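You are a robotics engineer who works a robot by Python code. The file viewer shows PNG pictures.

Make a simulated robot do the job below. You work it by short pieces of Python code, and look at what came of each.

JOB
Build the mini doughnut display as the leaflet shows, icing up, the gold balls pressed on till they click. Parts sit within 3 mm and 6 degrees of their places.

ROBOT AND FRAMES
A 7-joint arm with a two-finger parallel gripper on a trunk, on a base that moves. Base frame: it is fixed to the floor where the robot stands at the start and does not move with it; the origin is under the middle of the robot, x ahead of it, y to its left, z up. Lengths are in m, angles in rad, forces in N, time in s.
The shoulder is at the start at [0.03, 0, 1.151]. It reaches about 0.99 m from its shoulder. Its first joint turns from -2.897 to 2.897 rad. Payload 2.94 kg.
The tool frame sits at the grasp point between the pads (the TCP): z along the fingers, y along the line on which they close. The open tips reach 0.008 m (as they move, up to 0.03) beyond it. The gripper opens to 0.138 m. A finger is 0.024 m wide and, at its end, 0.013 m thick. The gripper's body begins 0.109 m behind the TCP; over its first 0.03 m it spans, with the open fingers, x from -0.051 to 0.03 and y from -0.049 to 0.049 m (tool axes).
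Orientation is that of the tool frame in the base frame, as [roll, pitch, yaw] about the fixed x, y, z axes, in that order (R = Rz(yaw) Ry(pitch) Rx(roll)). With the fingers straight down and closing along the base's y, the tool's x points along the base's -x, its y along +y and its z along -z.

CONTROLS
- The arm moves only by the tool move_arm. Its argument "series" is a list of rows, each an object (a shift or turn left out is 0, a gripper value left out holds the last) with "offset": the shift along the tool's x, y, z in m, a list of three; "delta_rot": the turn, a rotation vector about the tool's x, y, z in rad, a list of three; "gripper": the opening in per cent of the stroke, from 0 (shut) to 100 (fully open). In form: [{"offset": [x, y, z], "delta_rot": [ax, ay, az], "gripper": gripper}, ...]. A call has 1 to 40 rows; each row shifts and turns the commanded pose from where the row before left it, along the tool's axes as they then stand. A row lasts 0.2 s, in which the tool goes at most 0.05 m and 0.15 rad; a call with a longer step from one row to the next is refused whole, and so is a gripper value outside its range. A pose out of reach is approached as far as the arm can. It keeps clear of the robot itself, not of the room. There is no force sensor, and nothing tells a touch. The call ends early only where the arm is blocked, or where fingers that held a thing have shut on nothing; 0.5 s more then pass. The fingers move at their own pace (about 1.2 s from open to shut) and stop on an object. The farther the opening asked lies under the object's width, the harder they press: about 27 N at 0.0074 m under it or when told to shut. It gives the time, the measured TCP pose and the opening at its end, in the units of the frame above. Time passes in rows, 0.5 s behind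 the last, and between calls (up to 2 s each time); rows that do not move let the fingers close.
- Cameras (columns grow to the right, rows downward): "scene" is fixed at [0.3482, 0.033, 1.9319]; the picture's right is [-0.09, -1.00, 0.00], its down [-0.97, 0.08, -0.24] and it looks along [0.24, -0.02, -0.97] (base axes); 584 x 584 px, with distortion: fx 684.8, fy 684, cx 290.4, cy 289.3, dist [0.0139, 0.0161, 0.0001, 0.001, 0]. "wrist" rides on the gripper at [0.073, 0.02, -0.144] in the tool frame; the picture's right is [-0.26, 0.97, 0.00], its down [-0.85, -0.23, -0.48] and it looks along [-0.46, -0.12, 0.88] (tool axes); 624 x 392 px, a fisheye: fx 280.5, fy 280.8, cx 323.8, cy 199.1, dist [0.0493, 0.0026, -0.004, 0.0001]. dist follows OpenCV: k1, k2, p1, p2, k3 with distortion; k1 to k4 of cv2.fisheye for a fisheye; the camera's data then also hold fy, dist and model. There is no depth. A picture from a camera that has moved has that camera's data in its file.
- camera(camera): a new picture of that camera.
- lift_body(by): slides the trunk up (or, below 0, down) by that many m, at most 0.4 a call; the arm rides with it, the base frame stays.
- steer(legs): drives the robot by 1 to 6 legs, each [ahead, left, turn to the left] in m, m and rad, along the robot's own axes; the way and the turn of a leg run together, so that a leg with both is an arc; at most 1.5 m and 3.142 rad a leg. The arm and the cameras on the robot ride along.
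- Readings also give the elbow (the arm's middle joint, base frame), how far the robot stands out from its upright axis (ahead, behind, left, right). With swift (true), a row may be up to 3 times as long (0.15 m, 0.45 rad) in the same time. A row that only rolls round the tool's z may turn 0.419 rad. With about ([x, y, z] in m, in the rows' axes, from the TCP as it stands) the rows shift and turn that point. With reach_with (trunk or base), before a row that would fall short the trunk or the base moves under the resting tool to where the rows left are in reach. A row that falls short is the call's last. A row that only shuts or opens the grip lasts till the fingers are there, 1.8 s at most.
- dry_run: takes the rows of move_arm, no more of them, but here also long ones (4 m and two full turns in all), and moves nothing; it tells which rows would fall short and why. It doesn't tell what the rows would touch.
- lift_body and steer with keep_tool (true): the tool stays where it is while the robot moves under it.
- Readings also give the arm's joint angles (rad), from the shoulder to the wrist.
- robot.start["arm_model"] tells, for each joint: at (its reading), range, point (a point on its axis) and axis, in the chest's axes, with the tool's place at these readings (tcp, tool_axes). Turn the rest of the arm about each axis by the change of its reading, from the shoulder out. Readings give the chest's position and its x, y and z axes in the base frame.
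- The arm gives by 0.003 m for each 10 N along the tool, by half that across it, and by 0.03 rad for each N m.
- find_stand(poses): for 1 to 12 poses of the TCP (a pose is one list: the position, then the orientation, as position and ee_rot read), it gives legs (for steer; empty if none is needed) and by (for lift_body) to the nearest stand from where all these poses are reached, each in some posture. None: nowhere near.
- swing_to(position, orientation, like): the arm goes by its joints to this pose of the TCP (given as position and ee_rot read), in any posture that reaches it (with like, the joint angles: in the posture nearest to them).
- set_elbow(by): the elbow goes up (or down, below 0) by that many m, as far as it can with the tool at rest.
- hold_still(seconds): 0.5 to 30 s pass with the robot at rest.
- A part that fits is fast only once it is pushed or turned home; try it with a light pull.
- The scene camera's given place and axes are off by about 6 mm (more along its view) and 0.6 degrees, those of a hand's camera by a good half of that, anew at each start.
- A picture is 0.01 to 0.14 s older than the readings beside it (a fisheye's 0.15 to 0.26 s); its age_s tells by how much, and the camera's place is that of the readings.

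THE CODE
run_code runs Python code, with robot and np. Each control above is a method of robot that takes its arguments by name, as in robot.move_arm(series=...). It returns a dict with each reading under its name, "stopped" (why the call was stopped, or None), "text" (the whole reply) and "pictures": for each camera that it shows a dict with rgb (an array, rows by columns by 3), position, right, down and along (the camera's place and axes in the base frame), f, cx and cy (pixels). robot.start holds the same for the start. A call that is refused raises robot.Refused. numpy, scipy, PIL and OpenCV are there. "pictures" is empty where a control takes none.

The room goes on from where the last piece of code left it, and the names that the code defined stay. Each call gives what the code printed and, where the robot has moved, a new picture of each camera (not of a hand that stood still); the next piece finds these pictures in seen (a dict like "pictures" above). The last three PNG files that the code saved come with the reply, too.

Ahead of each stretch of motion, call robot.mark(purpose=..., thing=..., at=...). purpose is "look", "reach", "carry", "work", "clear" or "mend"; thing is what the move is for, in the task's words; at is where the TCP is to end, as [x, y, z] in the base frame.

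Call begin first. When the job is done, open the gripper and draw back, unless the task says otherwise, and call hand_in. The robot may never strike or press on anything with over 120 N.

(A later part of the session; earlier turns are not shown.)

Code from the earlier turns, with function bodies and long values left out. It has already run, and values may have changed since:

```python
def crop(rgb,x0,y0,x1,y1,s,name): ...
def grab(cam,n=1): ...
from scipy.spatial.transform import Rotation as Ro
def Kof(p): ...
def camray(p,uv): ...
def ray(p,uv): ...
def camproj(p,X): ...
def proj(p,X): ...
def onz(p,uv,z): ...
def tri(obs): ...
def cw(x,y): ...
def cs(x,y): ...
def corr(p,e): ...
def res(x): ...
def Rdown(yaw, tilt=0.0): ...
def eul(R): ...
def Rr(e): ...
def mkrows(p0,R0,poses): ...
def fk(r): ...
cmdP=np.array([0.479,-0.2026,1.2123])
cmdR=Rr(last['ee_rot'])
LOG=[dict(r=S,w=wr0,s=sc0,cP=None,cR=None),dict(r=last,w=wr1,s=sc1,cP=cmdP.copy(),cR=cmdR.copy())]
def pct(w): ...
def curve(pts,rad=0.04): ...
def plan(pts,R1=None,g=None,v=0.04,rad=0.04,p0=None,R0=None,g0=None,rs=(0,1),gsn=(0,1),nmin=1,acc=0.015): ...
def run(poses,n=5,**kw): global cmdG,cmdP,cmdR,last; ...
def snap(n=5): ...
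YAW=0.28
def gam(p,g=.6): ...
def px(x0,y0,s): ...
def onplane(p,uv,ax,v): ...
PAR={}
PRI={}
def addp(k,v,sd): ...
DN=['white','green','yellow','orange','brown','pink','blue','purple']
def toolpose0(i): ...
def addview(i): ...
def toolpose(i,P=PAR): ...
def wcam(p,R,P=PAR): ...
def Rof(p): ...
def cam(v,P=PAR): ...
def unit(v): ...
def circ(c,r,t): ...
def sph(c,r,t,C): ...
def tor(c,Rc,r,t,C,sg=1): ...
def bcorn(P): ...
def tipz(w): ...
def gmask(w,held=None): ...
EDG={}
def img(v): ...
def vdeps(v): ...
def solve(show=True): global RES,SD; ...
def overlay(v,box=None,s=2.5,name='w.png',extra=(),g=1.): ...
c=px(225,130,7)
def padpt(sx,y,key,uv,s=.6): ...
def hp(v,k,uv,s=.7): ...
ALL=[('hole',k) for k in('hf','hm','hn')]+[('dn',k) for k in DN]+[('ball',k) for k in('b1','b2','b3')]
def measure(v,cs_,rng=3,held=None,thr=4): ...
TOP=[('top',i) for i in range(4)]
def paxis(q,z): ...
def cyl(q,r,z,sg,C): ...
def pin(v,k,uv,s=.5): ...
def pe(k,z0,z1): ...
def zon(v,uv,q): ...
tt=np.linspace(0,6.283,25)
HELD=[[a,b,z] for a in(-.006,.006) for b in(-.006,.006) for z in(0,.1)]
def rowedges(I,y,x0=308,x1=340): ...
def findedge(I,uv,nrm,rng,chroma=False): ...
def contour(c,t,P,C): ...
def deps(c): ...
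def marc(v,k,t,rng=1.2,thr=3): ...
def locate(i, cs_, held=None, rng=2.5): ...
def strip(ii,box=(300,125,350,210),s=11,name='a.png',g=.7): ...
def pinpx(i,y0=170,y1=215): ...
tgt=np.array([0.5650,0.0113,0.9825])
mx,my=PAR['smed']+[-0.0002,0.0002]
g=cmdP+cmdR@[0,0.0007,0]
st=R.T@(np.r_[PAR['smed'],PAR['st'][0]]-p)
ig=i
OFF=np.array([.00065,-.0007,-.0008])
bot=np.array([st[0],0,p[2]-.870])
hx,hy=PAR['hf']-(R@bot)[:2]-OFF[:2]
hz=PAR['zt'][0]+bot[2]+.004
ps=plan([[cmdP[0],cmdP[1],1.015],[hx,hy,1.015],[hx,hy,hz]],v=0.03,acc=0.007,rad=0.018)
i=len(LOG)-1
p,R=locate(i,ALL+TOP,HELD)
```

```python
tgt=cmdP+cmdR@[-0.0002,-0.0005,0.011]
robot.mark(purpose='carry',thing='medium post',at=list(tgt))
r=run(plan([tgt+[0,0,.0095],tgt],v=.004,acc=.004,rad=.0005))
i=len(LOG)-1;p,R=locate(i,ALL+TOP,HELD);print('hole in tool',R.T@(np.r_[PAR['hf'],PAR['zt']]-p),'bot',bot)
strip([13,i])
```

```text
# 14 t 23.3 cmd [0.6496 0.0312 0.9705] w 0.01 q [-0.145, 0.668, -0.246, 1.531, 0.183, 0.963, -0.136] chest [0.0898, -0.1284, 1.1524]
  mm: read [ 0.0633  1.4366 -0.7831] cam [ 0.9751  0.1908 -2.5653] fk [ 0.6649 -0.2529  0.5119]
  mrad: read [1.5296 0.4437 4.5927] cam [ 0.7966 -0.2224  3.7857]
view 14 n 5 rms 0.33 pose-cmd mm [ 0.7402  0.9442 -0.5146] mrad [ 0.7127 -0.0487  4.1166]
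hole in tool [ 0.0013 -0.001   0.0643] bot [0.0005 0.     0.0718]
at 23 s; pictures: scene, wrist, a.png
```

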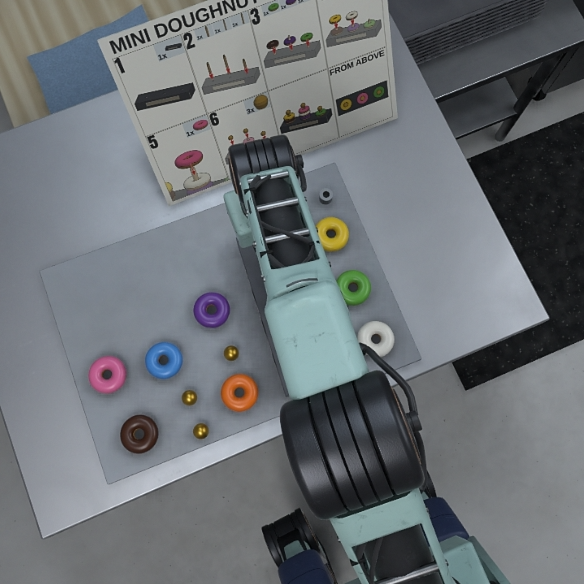

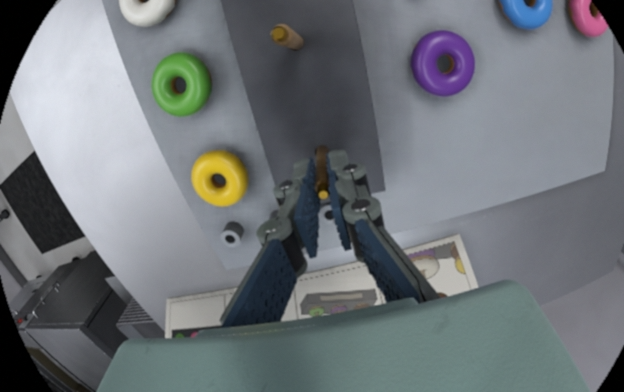

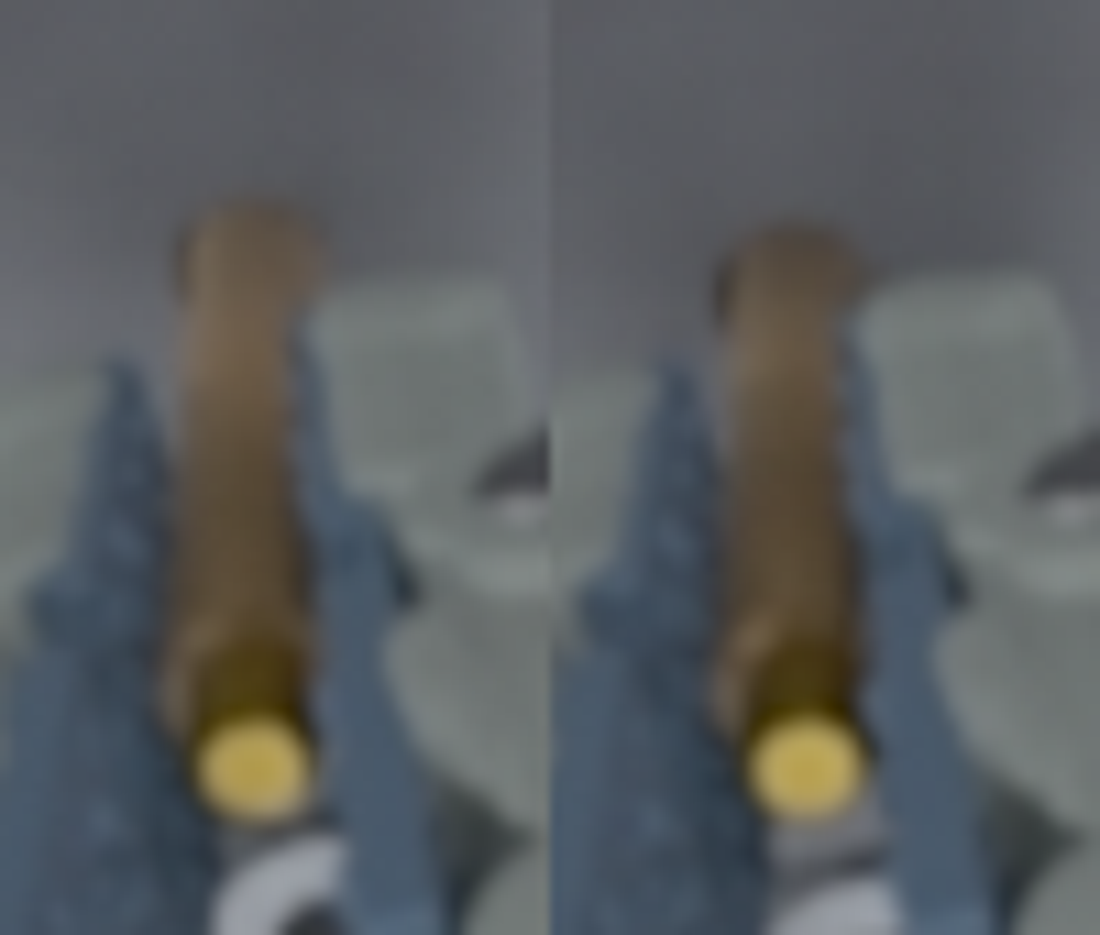

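```python
tgt=cmdP+cmdR@[0.0004,-0.0006,0];tgt[2]=0.9505
robot.mark(purpose='work',thing='medium post',at=list(tgt))
r=run(plan([tgt+[0,0,.016],tgt],v=.006,acc=.006,rad=.001),n=0)
r=run(plan([tgt+[0,0,.0095]],v=.005,acc=.007))
i=len(LOG)-1;p,R=locate(i,ALL+TOP,HELD);print('hole in tool',R.T@(np.r_[PAR['hf'],PAR['zt']]-p),'bot',bot)
strip([14,i])
```

```text
t 24.4 cmd [0.6494 0.0305 0.9505] read-cmd [2.0819 3.0238 7.6   ] w 0.01
# 15 t 25.8 cmd [0.6494 0.0305 0.96  ] w 0.01 q [-0.138, 0.681, -0.239, 1.543, 0.188, 0.937, -0.143] chest [0.0893, -0.1282, 1.151]
  mm: read [-0.9181 -0.6762 -1.2   ] cam [ 0.2005  0.5532 -0.3153] fk [-0.1422 -0.2789 -1.5347]
  mrad: read [ 2.3641 -2.4388  3.595 ] cam [ 5.0509 -2.343   1.9726]
view 15 n 5 rms 0.37 pose-cmd mm [ 0.6485  0.6346 -1.6045] mrad [ 3.6439 -2.9231  2.941 ]
hole in tool [ 0.0009 -0.0002  0.0527] bot [0.0005 0.     0.0718]
at 26 s; pictures: scene, wrist, a.png
```

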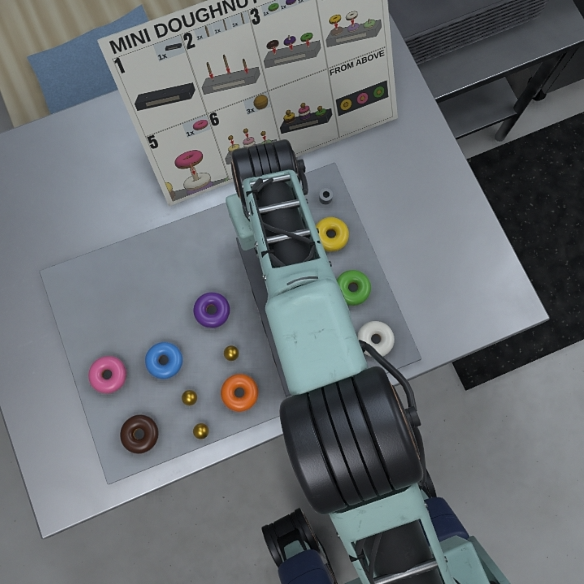

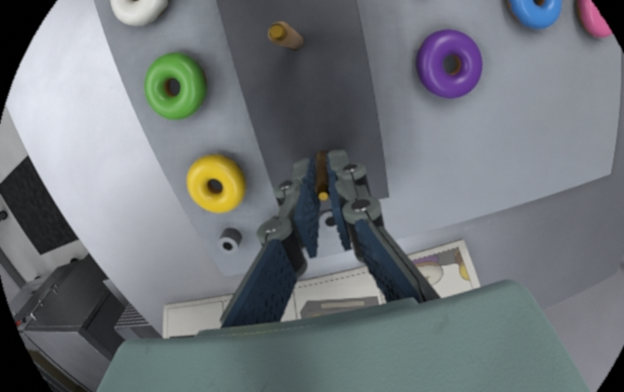

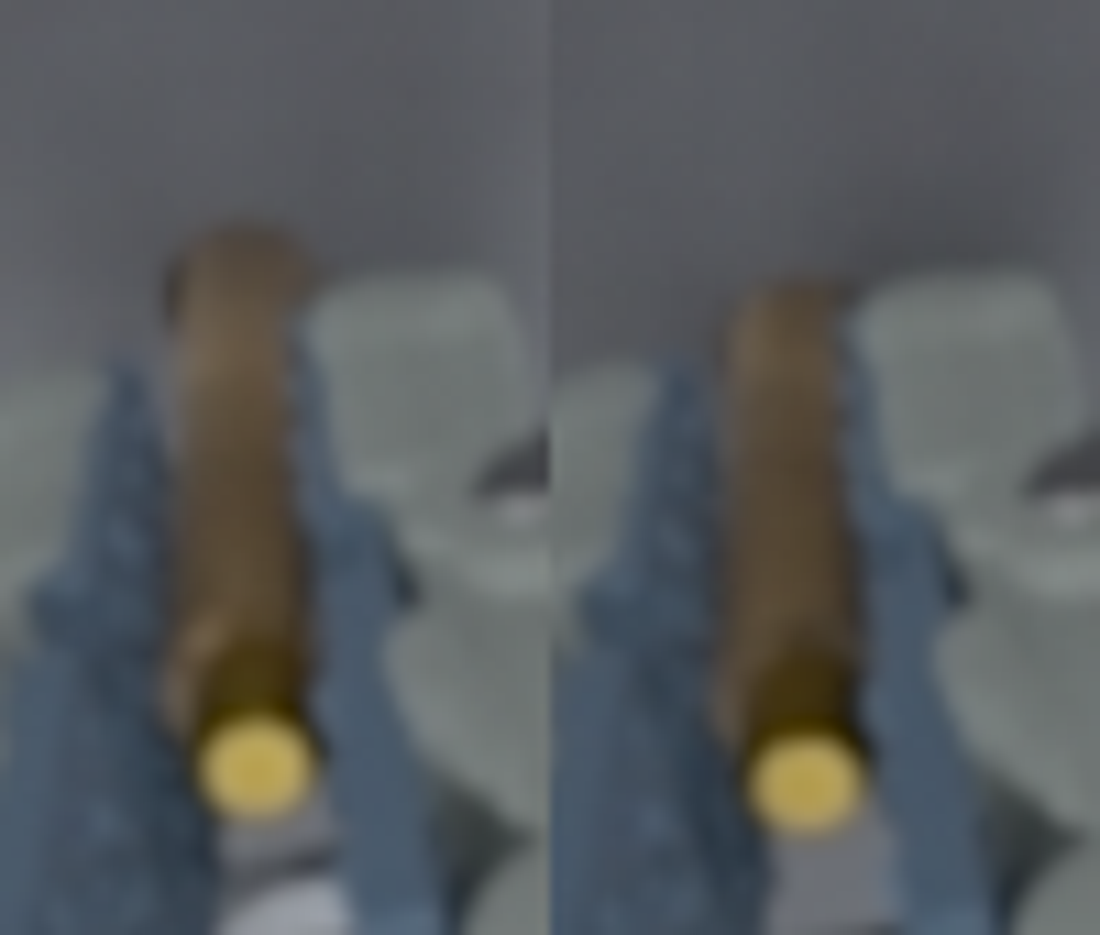

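```python
def pinfit(i,uv0,r0):
    I=img(i);L=(I/255)**2.2;ch=(L[...,0]+L[...,1])/2-L[...,2]
    y0,x0=int(uv0[1]),int(uv0[0]);n=int(r0*1.8)+1;yy,xx=np.mgrid[y0-n:y0+n+1,x0-n:x0+n+1];c=ch[yy,xx];m=np.clip((c/np.percentile(c,93)-.4)/.25,0,1)
    return np.array([(m*xx).sum(),(m*yy).sum()])/m.sum(),np.sqrt(m.sum()/np.pi)
for j,k in((4,'stall'),(8,'hm'),(9,'hm'),(10,'hm'),(11,'smed'),(12,'smed'),(14,'hf'),(15,'hf')):
    uv,rr_=pinfit(j,(324,195),5.5);print(j,uv,round(rr_,2),zon(j,uv,np.r_[PAR[k],0,0]),toolpose(j)[0][2].round(4))
uv,rr_=pinfit(11,(409.5,155),4.5);print(zon(11,uv,np.r_[PAR['sshort'],0,0]))
snap();i=len(LOG)-1;p,R=locate(i,ALL+TOP,HELD);uv,rr_=pinfit(i,(324,195),5.5);print(uv,zon(i,uv,np.r_[PAR['hf'],0,0]))
```

```text
4 [323.6501 195.9731] 4.15 (np.float64(0.9711), np.float64(0.08)) 0.9654
8 [323.8531 196.8224] 4.01 (np.float64(0.9999), np.float64(1.02)) 0.9903
9 [323.9361 197.7946] 4.04 (np.float64(0.9901), np.float64(0.72)) 0.9805
10 [323.5872 198.7163] 4.06 (np.float64(0.9899), np.float64(0.11)) 0.9791
11 [325.044  191.2642] 4.79 (np.float64(0.9477), np.float64(0.24)) 0.9434
12 [322.5174 194.4413] 4.18 (np.float64(0.9495), np.float64(0.19)) 0.9418
14 [322.8979 194.4457] 4.18 (np.float64(0.9786), np.float64(2.02)) 0.97
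15 [322.8736 195.9055] 4.04 (np.float64(0.9681), np.float64(0.16)) 0.9584
(np.float64(0.9281), np.float64(0.16))
# 16 t 25.8 cmd [0.6494 0.0305 0.96  ] w 0.01 q [-0.138, 0.681, -0.239, 1.543, 0.188, 0.937, -0.143] chest [0.0893, -0.1282, 1.151]
  mm: read [-0.9181 -0.6762 -1.2   ] cam [ 0.2005  0.5532 -0.3153] fk [-0.1422 -0.2789 -1.5347]
  mrad: read [ 2.3641 -2.4388  3.595 ] cam [ 5.0509 -2.343   1.9726]
view 16 n 5 rms 0.37 pose-cmd mm [ 0.6531  0.6365 -1.598 ] mrad [ 3.6322 -2.9419  2.9199]
[322.8782 195.9021] (np.float64(0.9681), np.float64(0.17))
at 26 s; pictures: none, as the robot has not moved
```

```python
for k in [k for k in EDG if k[0]==16]: del EDG[k]
ALL.remove(('hole','hf'))
robot.mark(purpose='clear',thing='medium post',at=list(cmdP))
r=run([(cmdP,cmdR,pct(.032))],n=0)
mx,my=PAR['sshort']+[-0.0005,0.0005]
robot.mark(purpose='reach',thing='short post',at=[mx,my,0.927])
ps=plan([[cmdP[0],cmdP[1],1.02],[mx,my,1.005],[mx,my,0.927]],v=0.03,acc=0.008,rad=0.02)
print(np.array([p[0] for p in ps]))
r=run(ps)
def stands(i):
    for k in('tall','med','short'):
        dd=cam(i)['position'][:2]-PAR['s'+k];t=np.arctan2(dd[1],dd[0])+np.linspace(-.8,.8,9)
        uv=proj(cam(i),contour(('stop',k),t,PAR,None)).astype(int);ok=gmask(LOG[i]['r']['gripper_width'])[uv[:,1],uv[:,0]]==0
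        if ok.sum()>3: marc(i,('stop',k),t[ok],1.8)
i=len(LOG)-1;p,R=locate(i,ALL+TOP);stands(i);p,R=locate(i,ALL+TOP);print(R.T@(np.r_[PAR['sshort'],PAR['st'][0]]-p))
overlay(i,(220,20,420,230),5,'a.png',g=.7,extra=[circ(np.r_[PAR['s'+k],z],.0108,tt) for k in('tall','med','short') for z in(.866,.8835)]+[paxis(PAR['short'],[.92,.927])])
```

```text
t 26.6 cmd [0.6494 0.0305 0.96  ] read-cmd [-1.0181 -0.7762 -1.1   ] w 0.0317
[[ 0.6494  0.0305  0.9654]
 [ 0.6494  0.0305  0.9784]
 [ 0.6494  0.0305  0.9992]
 [ 0.664   0.0231  1.0173]
 [ 0.6894  0.0102  1.0131]
 [ 0.7148 -0.0027  1.0087]
 [ 0.7353 -0.0131  0.9945]
 [ 0.7366 -0.0137  0.9662]
 [ 0.7366 -0.0137  0.9454]
 [ 0.7366 -0.0137  0.9324]
 [ 0.7366 -0.0137  0.927 ]]
# 17 t 29.3 cmd [ 0.7366 -0.0137  0.927 ] w 0.0317 q [0.014, 0.929, -0.218, 1.178, 0.204, 1.054, -0.23] chest [0.0893, -0.1282, 1.151]
  mm: read [ 1.0441  0.2159 -1.5   ] cam [ 0.4989  0.0832 -2.0059] fk [-0.3487 -0.0774 -2.7183]
  mrad: read [ 2.3641 -2.4388  3.595 ] cam [ 3.0752 -1.1933  0.9475]
view 17 n 4 rms 0.55 pose-cmd mm [ 1.2597 -0.3291 -1.8464] mrad [ 2.5576 -1.9556  2.6452]
view 17 n 6 rms 0.47 pose-cmd mm [ 1.2874 -0.4841 -1.7763] mrad [ 2.6361 -1.8944  2.5931]
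[0.0009 0.0001 0.0418]
at 29 s; pictures: scene, wrist, a.png
```

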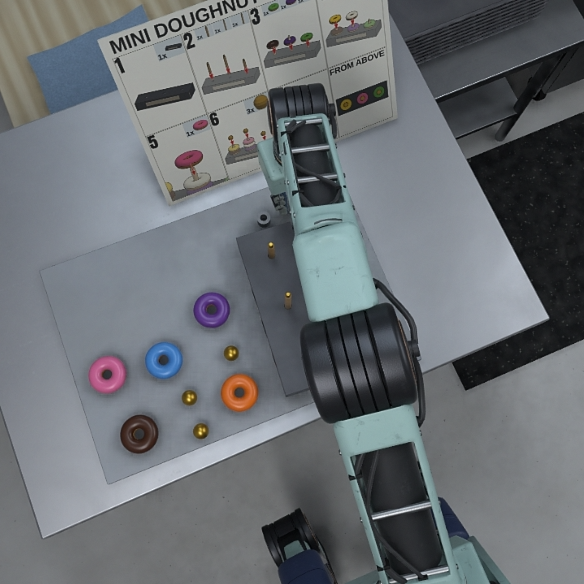

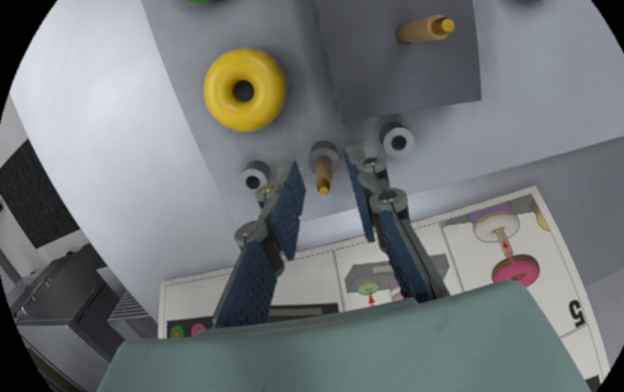

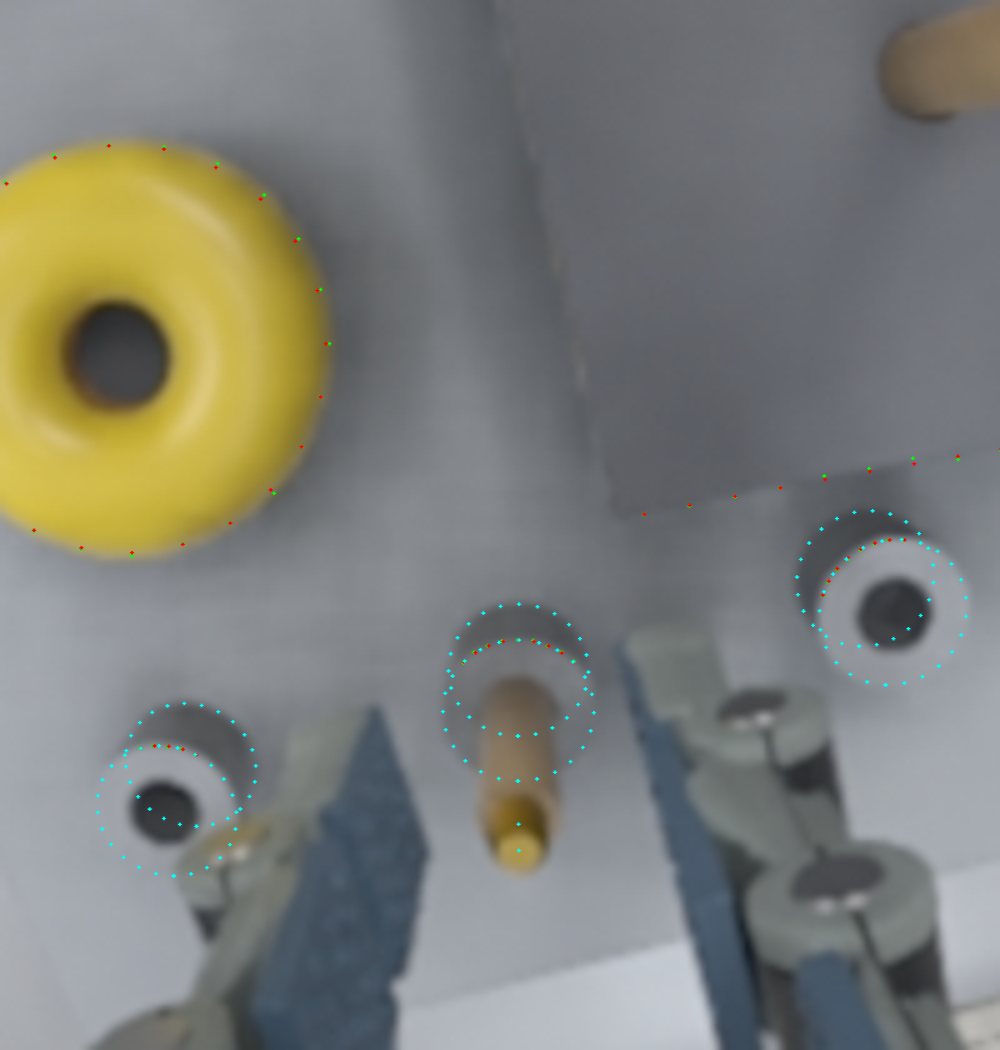

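```python
cmdP=cmdP+[.0008,-.0002,-.0016]; cmdR=Ro.from_rotvec([.0026,-.0018,.0026]).as_matrix()@cmdR
robot.mark(purpose='reach',thing='short post',at=list(cmdP))
r=run([(cmdP,cmdR,0)])
i=len(LOG)-1;p,R=locate(i,ALL+TOP);stands(i);p,R=locate(i,ALL+TOP);st=R.T@(np.r_[PAR['sshort'],PAR['st'][0]]-p);print('stand in tool',st,'z',p[2]);ig=i
bot=np.array([st[0],-.0002,p[2]-.869]);RD=Rdown(YAW)
hx,hy=PAR['hn']-(RD@bot)[:2];hz=PAR['zt'][0]+bot[2]+.004
by=PAR['base'][2];U=np.array([np.cos(by),np.sin(by),0]);W=np.array([-U[1],U[0],0])
def B(u,w,z): return np.r_[PAR['hm'],z]+u*U+w*W
robot.mark(purpose='carry',thing='short post',at=[hx,hy,hz])
ps=plan([[cmdP[0],cmdP[1],0.995],B(-0.035,-0.058,0.995),[hx,hy,0.995],[hx,hy,hz]],RD,v=0.03,acc=0.007,rad=[.02,.03,.015],rs=(.2,.8))
print(np.array([[(q[0]-B(0,0,0))@a for a in(U,W,[0,0,1])] for q in ps]))
r=run(ps)
HELD=[[a,b,z] for a in(-.006,.006) for b in(-.006,.006) for z in(0,.07)]
i=len(LOG)-1;p,R=locate(i,ALL+TOP,HELD);print('hole in tool',R.T@(np.r_[PAR['hn'],PAR['zt']]-p),'bot',bot)
strip([17,ig,i],s=9)
overlay(i,(290,120,360,210),11,'w.png',g=.7,extra=[circ(p+R@bot,.005,tt),contour(('hole','hn'),tt,PAR,None)])
```

```text
# 18 t 30.0 cmd [ 0.7374 -0.0139  0.9254] w 0.0102 q [0.009, 0.93, -0.223, 1.175, 0.197, 1.058, -0.223] chest [0.0893, -0.1282, 1.151]
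  mm: read [0.2441 0.5159 0.1   ] cam [-0.9085  0.232  -1.1169] fk [-1.135  -0.9263 -0.4888]
  mrad: read [-9.2123  0.9186 -0.0111] cam [-8.4119  0.6441  0.0295]
view 18 n 4 rms 0.56 pose-cmd mm [-0.2796 -0.0449 -0.6341] mrad [-8.7736  0.7218  0.3592]
view 18 n 6 rms 0.51 pose-cmd mm [-0.2788 -0.0666 -0.6984] mrad [-8.6929  0.7933  0.1301]
stand in tool [0.0001 0.     0.0413] z 0.9247016263906849
[[ 0.1607 -0.0634  0.9302]
 [ 0.1607 -0.0634  0.9418]
 [ 0.1607 -0.0634  0.9603]
 [ 0.1588 -0.0633  0.9854]
 [ 0.1331 -0.0626  0.995 ]
 [ 0.1038 -0.0618  0.995 ]
 [ 0.0745 -0.061   0.995 ]
 [ 0.0452 -0.0602  0.995 ]
 [ 0.0158 -0.0594  0.995 ]
 [-0.0135 -0.0581  0.995 ]
 [-0.0406 -0.0478  0.995 ]
 [-0.0615 -0.0272  0.995 ]
 [-0.078  -0.0081  0.9947]
 [-0.0851  0.0002  0.9818]
 [-0.0851  0.0002  0.9702]
 [-0.0851  0.0002  0.9654]]
# 19 t 33.6 cmd [ 0.4835 -0.0072  0.9654] w 0.0102 q [-0.222, 0.29, -0.25, 2.171, 0.106, 0.695, -0.082] chest [0.0893, -0.1282, 1.1508]
  mm: read [-0.446  -0.0915  1.8393] cam [-0.5894 -0.4365  1.1193] fk [-1.2077 -0.5252  1.1779]
  mrad: read [-5.2433  1.6124  0.5995] cam [-1.2697  1.5725  1.1246]
view 19 n 12 rms 0.35 pose-cmd mm [-1.3068 -0.3706  1.781 ] mrad [-2.8443  1.1645  0.0667]
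hole in tool [-0.0014 -0.0001  0.0615] bot [ 0.0001 -0.0002  0.0557]
at 34 s; pictures: scene, wrist, a.png, w.png
```

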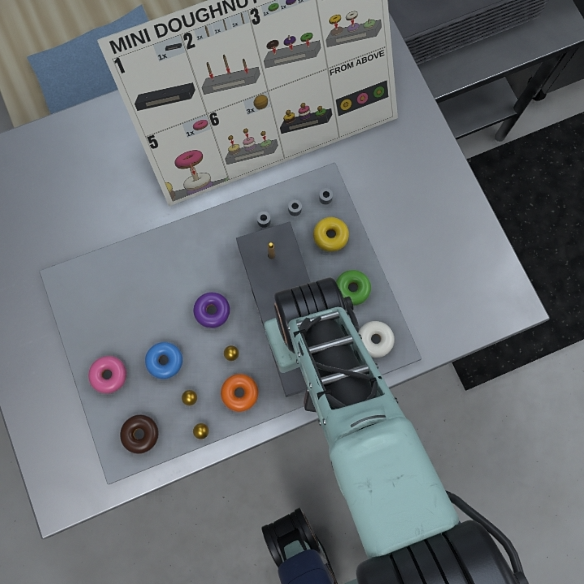

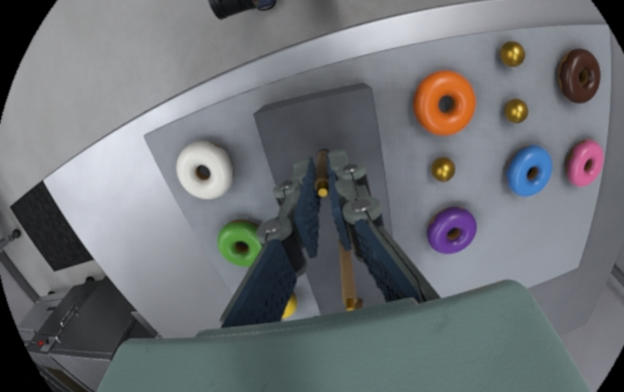

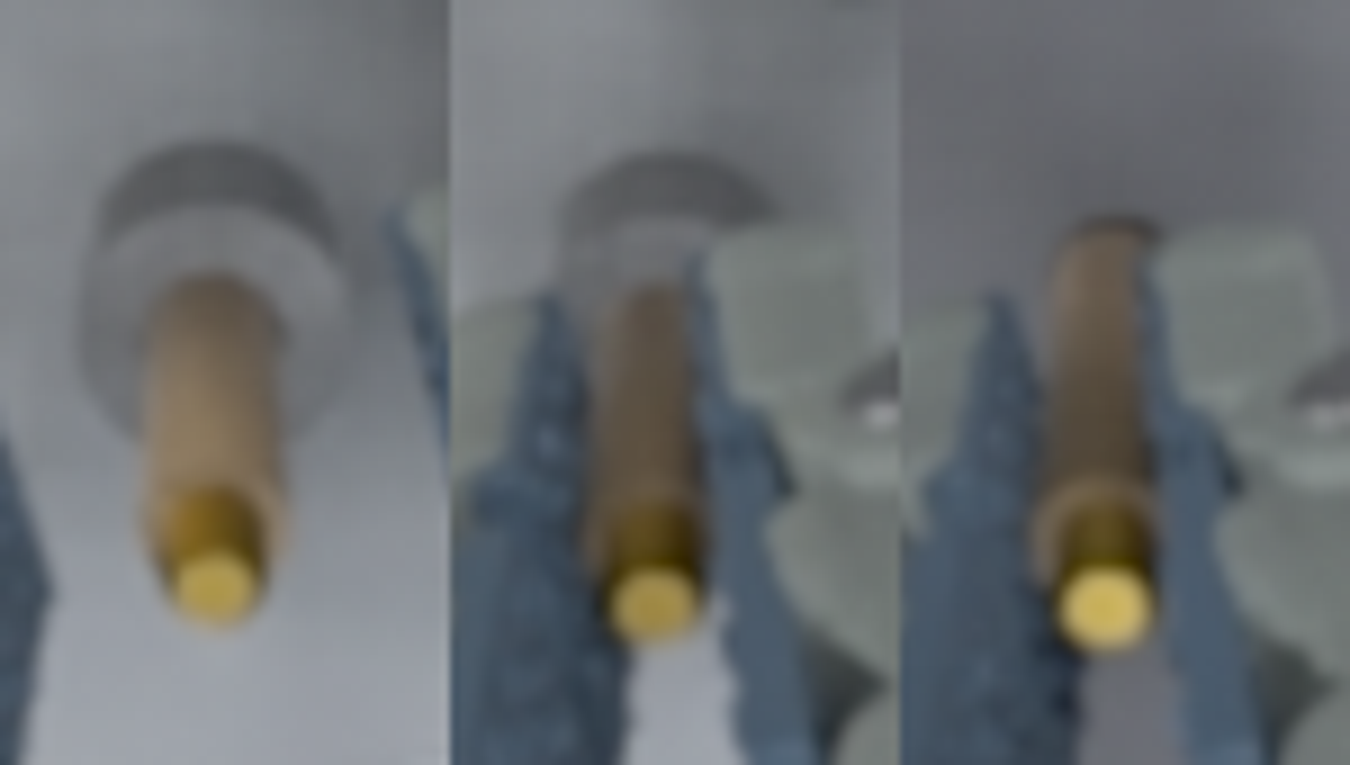

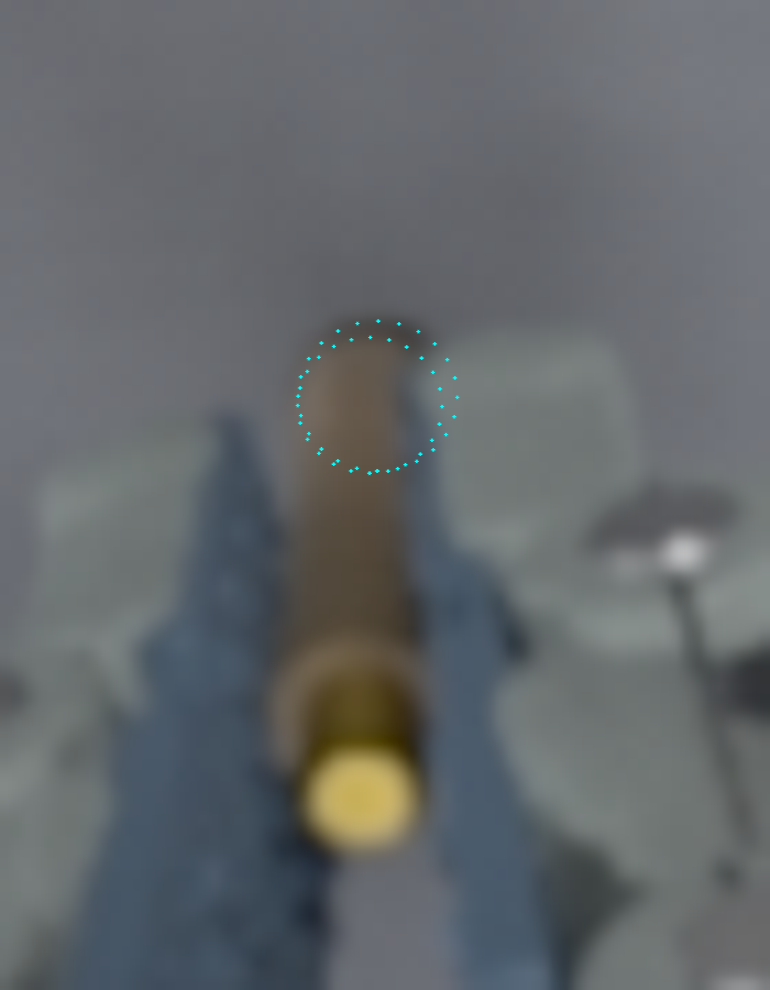

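```python
tgt=cmdP+cmdR@[-0.0002,0.0001,0.008]
robot.mark(purpose='carry',thing='short post',at=list(tgt))
r=run(plan([tgt],v=.004,acc=.005))
i=len(LOG)-1;p,R=locate(i,ALL+TOP,HELD);print('hole in tool',R.T@(np.r_[PAR['hn'],PAR['zt']]-p),'bot',bot)
strip([19,i]);print(pinfit(19,(324,193),5.5),pinfit(i,(324,193),5.5))
```

```text
# 20 t 34.5 cmd [ 0.4837 -0.0071  0.9574] w 0.0102 q [-0.215, 0.311, -0.244, 2.176, 0.115, 0.668, -0.089] chest [0.0894, -0.1282, 1.1508]
  mm: read [0.0894 0.1572 1.9393] cam [ 0.268  -0.0559 -0.169 ] fk [-0.3441 -0.6642 -0.0272]
  mrad: read [-5.2449  1.6072  2.5995] cam [-1.8617  1.4101  2.6758]
view 20 n 12 rms 0.42 pose-cmd mm [-0.7117  0.2275  1.7355] mrad [-2.9929  0.6774  1.0012]
hole in tool [-0.0004 -0.0006  0.0534] bot [ 0.0001 -0.0002  0.0557]
(array([322.45  , 192.0688]), np.float64(4.056978710037216)) (array([322.5291, 191.9312]), np.float64(4.0750882715812))
at 35 s; pictures: scene, wrist, a.png
```

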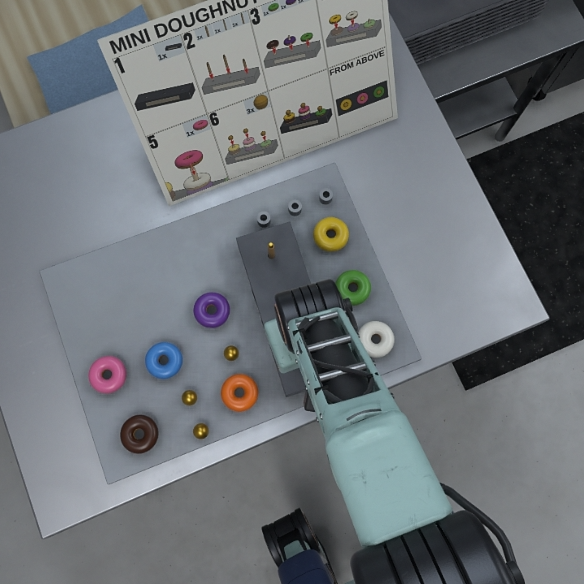

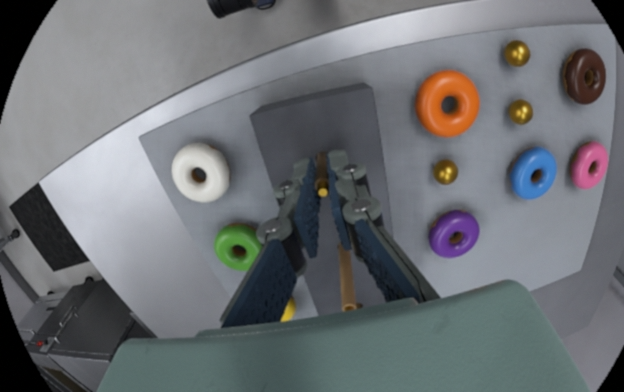

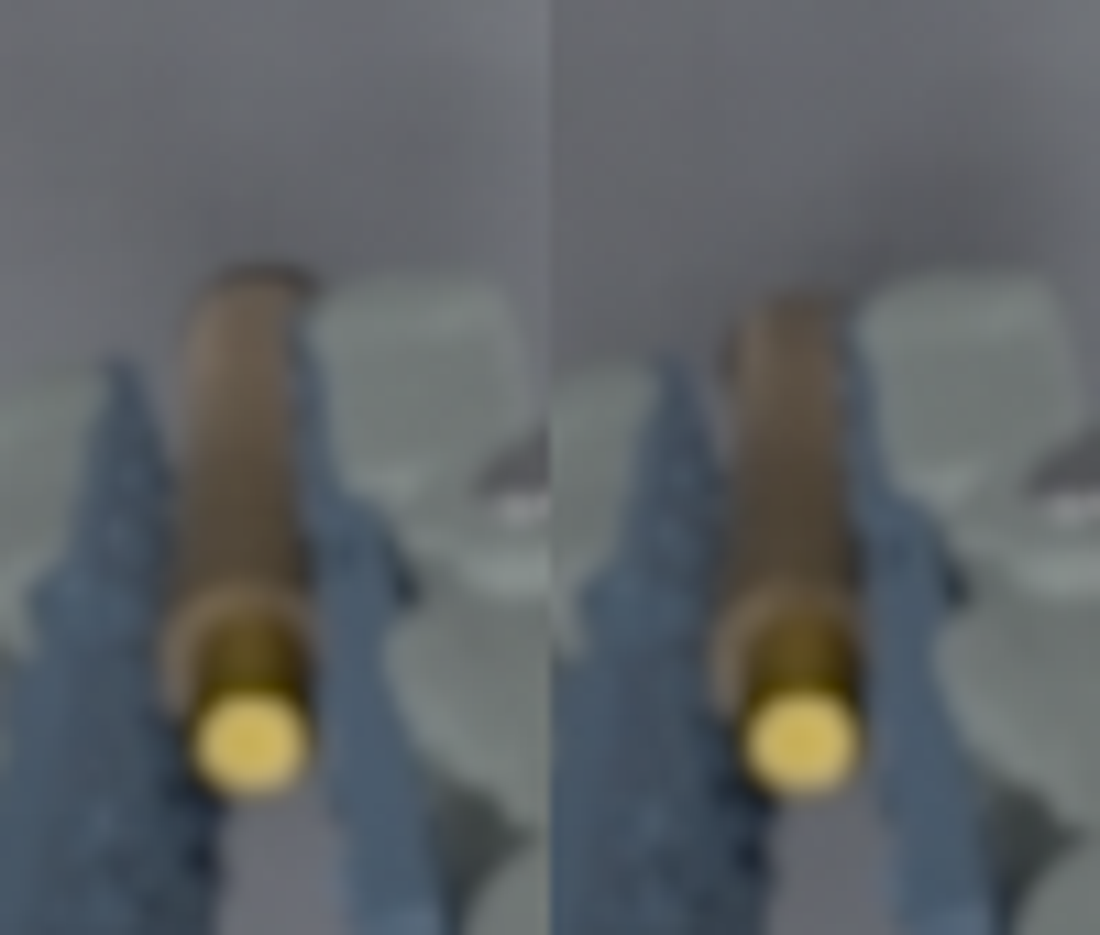

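```python
tgt=cmdP+cmdR@[-0.0001,-0.0003,0];tgt[2]=0.9335
robot.mark(purpose='work',thing='short post',at=list(tgt))
r=run(plan([tgt+[0,0,.021],tgt],v=.006,acc=.005,rad=.001),n=0);print(r['text'])
r=run(plan([tgt+[0,0,.009]],v=.005,acc=.007));print(r['text'])
i=len(LOG)-1;p,R=locate(i,ALL+TOP,HELD);print('hole in tool',R.T@(np.r_[PAR['hn'],PAR['zt']]-p))
uv,rr_=pinfit(i,(324,194),5.5);print(uv,zon(i,uv,np.r_[PAR['hn'],0,0]))
strip([20,i])
```

```text
t 35.8 cmd [ 0.4839 -0.0073  0.9335] read-cmd [-0.6896  1.0179  6.7   ] w 0.0102
time: 35.8
position: [0.4832, -0.0063, 0.9402]
ee_rot: [-3.139, 0.002, -2.859]
gripper_width: 0.0102
joint angles: [-0.204, 0.351, -0.234, 2.185, 0.133, 0.618, -0.106]
elbow: [0.2553, -0.0514, 1.4792]
joints allow a turn about the tool's z of: [4.014, -4.014]
trunk travel left (down, up): [-0.371, 0.082]
robot x, y, heading: [0.0911, -0.1262, 0.297]
stands out: [0.463, 0.283, 0.283, 0.283]
chest position: [0.0887, -0.1275, 1.1513]
chest axes: [[0.9551, 0.2963, 0.0011], [-0.2963, 0.9551, 0.0], [-0.0011, -0.0004, 1.0]]
# 21 t 36.6 cmd [ 0.4839 -0.0073  0.9425] w 0.0102 q [-0.208, 0.342, -0.236, 2.189, 0.129, 0.623, -0.101] chest [0.0905, -0.1273, 1.1509]
  mm: read [-0.8896  0.3179  0.4   ] cam [-0.1198  1.2186  0.3461] fk [-0.172   0.4245  0.0077]
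  mrad: read [-3.8569 -3.1963  2.5881] cam [-0.432  -0.6147  2.7746]
time: 36.6
position: [0.483, -0.007, 0.9429]
ee_rot: [-3.137, 0.002, -2.859]
gripper_width: 0.0102
joint angles: [-0.208, 0.342, -0.236, 2.189, 0.129, 0.623, -0.101]
elbow: [0.256, -0.0527, 1.4761]
joints allow a turn about the tool's z of: [4.014, -4.014]
trunk travel left (down, up): [-0.371, 0.082]
robot x, y, heading: [0.0911, -0.1261, 0.297]
stands out: [0.463, 0.283, 0.283, 0.283]
chest position: [0.0905, -0.1273, 1.1509]
chest axes: [[0.9551, 0.2963, -0.0003], [-0.2963, 0.9551, 0.0001], [0.0003, 0.0, 1.0]]
view 21 n 11 rms 0.46 pose-cmd mm [-0.9688  0.5719 -1.1213] mrad [-2.8055 -2.7984  1.3421]
hole in tool [-0.0003 -0.0007  0.0357]
[322.9639 192.727 ] (np.float64(0.9449), np.float64(0.98))
at 37 s; pictures: scene, wrist, a.png
```

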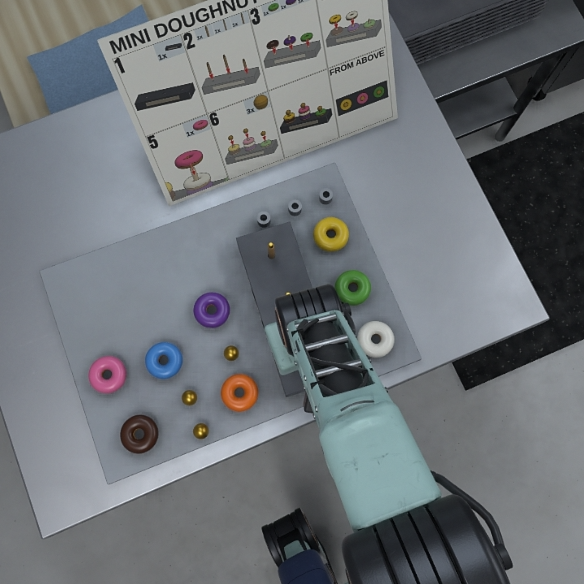

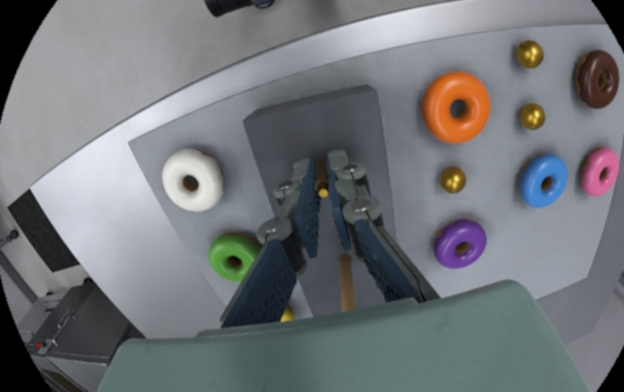

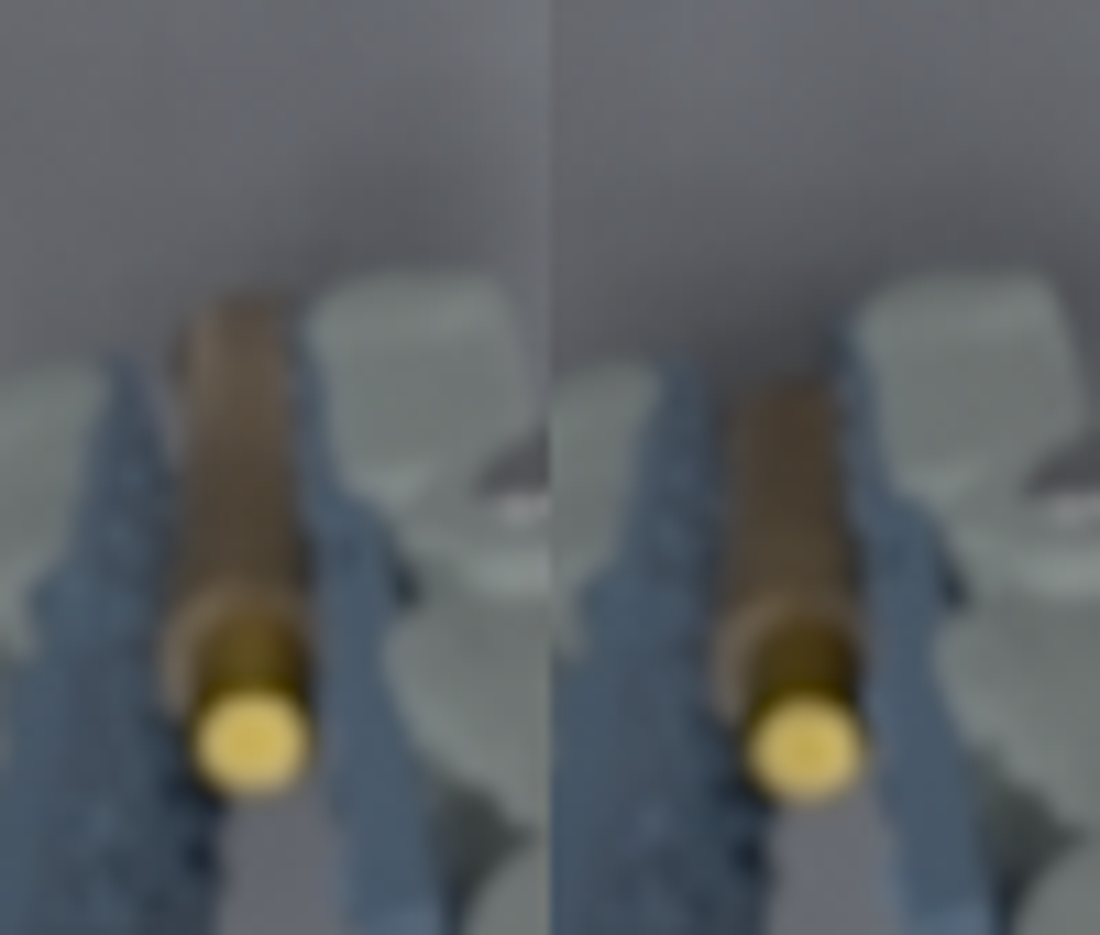

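```python
ALL.remove(('hole','hn'))
for v in(15,21): PRI['v%d'%v][1][:3]=.001
solve(['ew','zt','zm','dn','bl','green','purple','brown','yellow','white','pink','b1','b2','b3'])
print({k:np.round([(np.r_[PAR[k],0]-B(0,0,0))@a for a in(U,W)],4) for k in DN})
print('outer',onplane(cam('t'),[c(210,450),c(68,745),c(1130,205),c(1272,455)],0,.013))
robot.mark(purpose='clear',thing='short post',at=list(cmdP))
r=run([(cmdP,cmdR,pct(.024))],n=0)
gx,gy=PAR['green'];RD=Rdown(by)
robot.mark(purpose='reach',thing='green doughnut',at=[gx,gy,0.93])
ps=plan([[cmdP[0],cmdP[1],1.0],B(-.055,-.08,.995),[gx,gy,0.98],[gx,gy,0.93]],RD,pct(.069),v=0.03,acc=0.008,rad=[.018,.04,.025],rs=(.2,.8))
r=run(ps)
i=len(LOG)-1;p,R=locate(i,ALL+TOP+[('bot',1)]);print(R.T@(np.r_[PAR['green'],PAR['dn'][0]]-p))
def dncont(k,v): return contour(('dn',k),np.linspace(0,6.283,49),PAR,cam(v)['position'])
overlay(i,g=.7,extra=[dncont('green',i)])
crop(gam(LOG[i]['w']),225,110,445,260,6,'a.png')
```

```text
rms 0.33836654910599173 it 2
ew [ 0.0008  0.0034 -0.0006 -0.0028 -0.0028  0.007 ] +- [0.2 0.3 0.6 1.1 0.9 1.1]
zt [0.9062] +- [0.7]
zm [0.8656] +- [1.1]
dn [0.878  0.0173 0.0111] +- [0.8 0.4 0.4]
bl [0.877  0.0107] +- [0.8 0.1]
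green [ 0.5938 -0.0948] +- [0.4 0.3]
purple [0.5755 0.1325] +- [0.4 0.3]
brown [0.3922 0.2521] +- [0.5 0.7]
yellow [ 0.6857 -0.0689] +- [0.4 0.3]
white [ 0.5079 -0.1222] +- [0.4 0.3]
pink [0.4866 0.2981] +- [0.5 0.6]
b1 [0.5044 0.1058] +- [0.3 0.3]
b2 [0.4407 0.1742] +- [0.4 0.4]
b3 [0.389  0.1594] +- [0.4 0.5]
{'white': array([-0.0872, -0.1173]), 'green': array([ 0.0026, -0.1098]), 'yellow': array([ 0.0979, -0.1053]), 'orange': array([-0.1023,  0.1108]), 'brown': array([-0.1158,  0.2735]), 'pink': array([-0.0135,  0.2971]), 'blue': array([-0.0186,  0.2089]), 'purple': array([0.0359, 0.1157])}
outer [[ 0.013  -0.0356 -0.0115]
 [ 0.013  -0.0363 -0.0506]
 [ 0.013   0.0377 -0.0099]
 [ 0.013   0.0379 -0.0501]]
t 37.1 cmd [ 0.4839 -0.0073  0.9425] read-cmd [-0.0896 -0.0821  0.3   ] w 0.0236
# 22 t 39.9 cmd [ 0.5938 -0.0948  0.93  ] w 0.069 q [0.04, 0.564, -0.264, 1.862, 0.202, 0.744, -0.34] chest [0.0902, -0.1274, 1.151]
  mm: read [0.0169 0.0549 0.8   ] cam [-0.5894 -0.5969 -0.2591] fk [ 0.0017 -0.2423  0.3239]
  mrad: read [-3.7253  0.1705 -2.3013] cam [-0.3237 -0.5264 -3.1653]
view 22 n 9 rms 0.58 pose-cmd mm [ 0.4067 -0.7523  3.1256] mrad [-0.9989  0.0464 -1.6628]
[0.0002 0.0009 0.0551]
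at 40 s; pictures: scene, wrist, w.png, a.png
```

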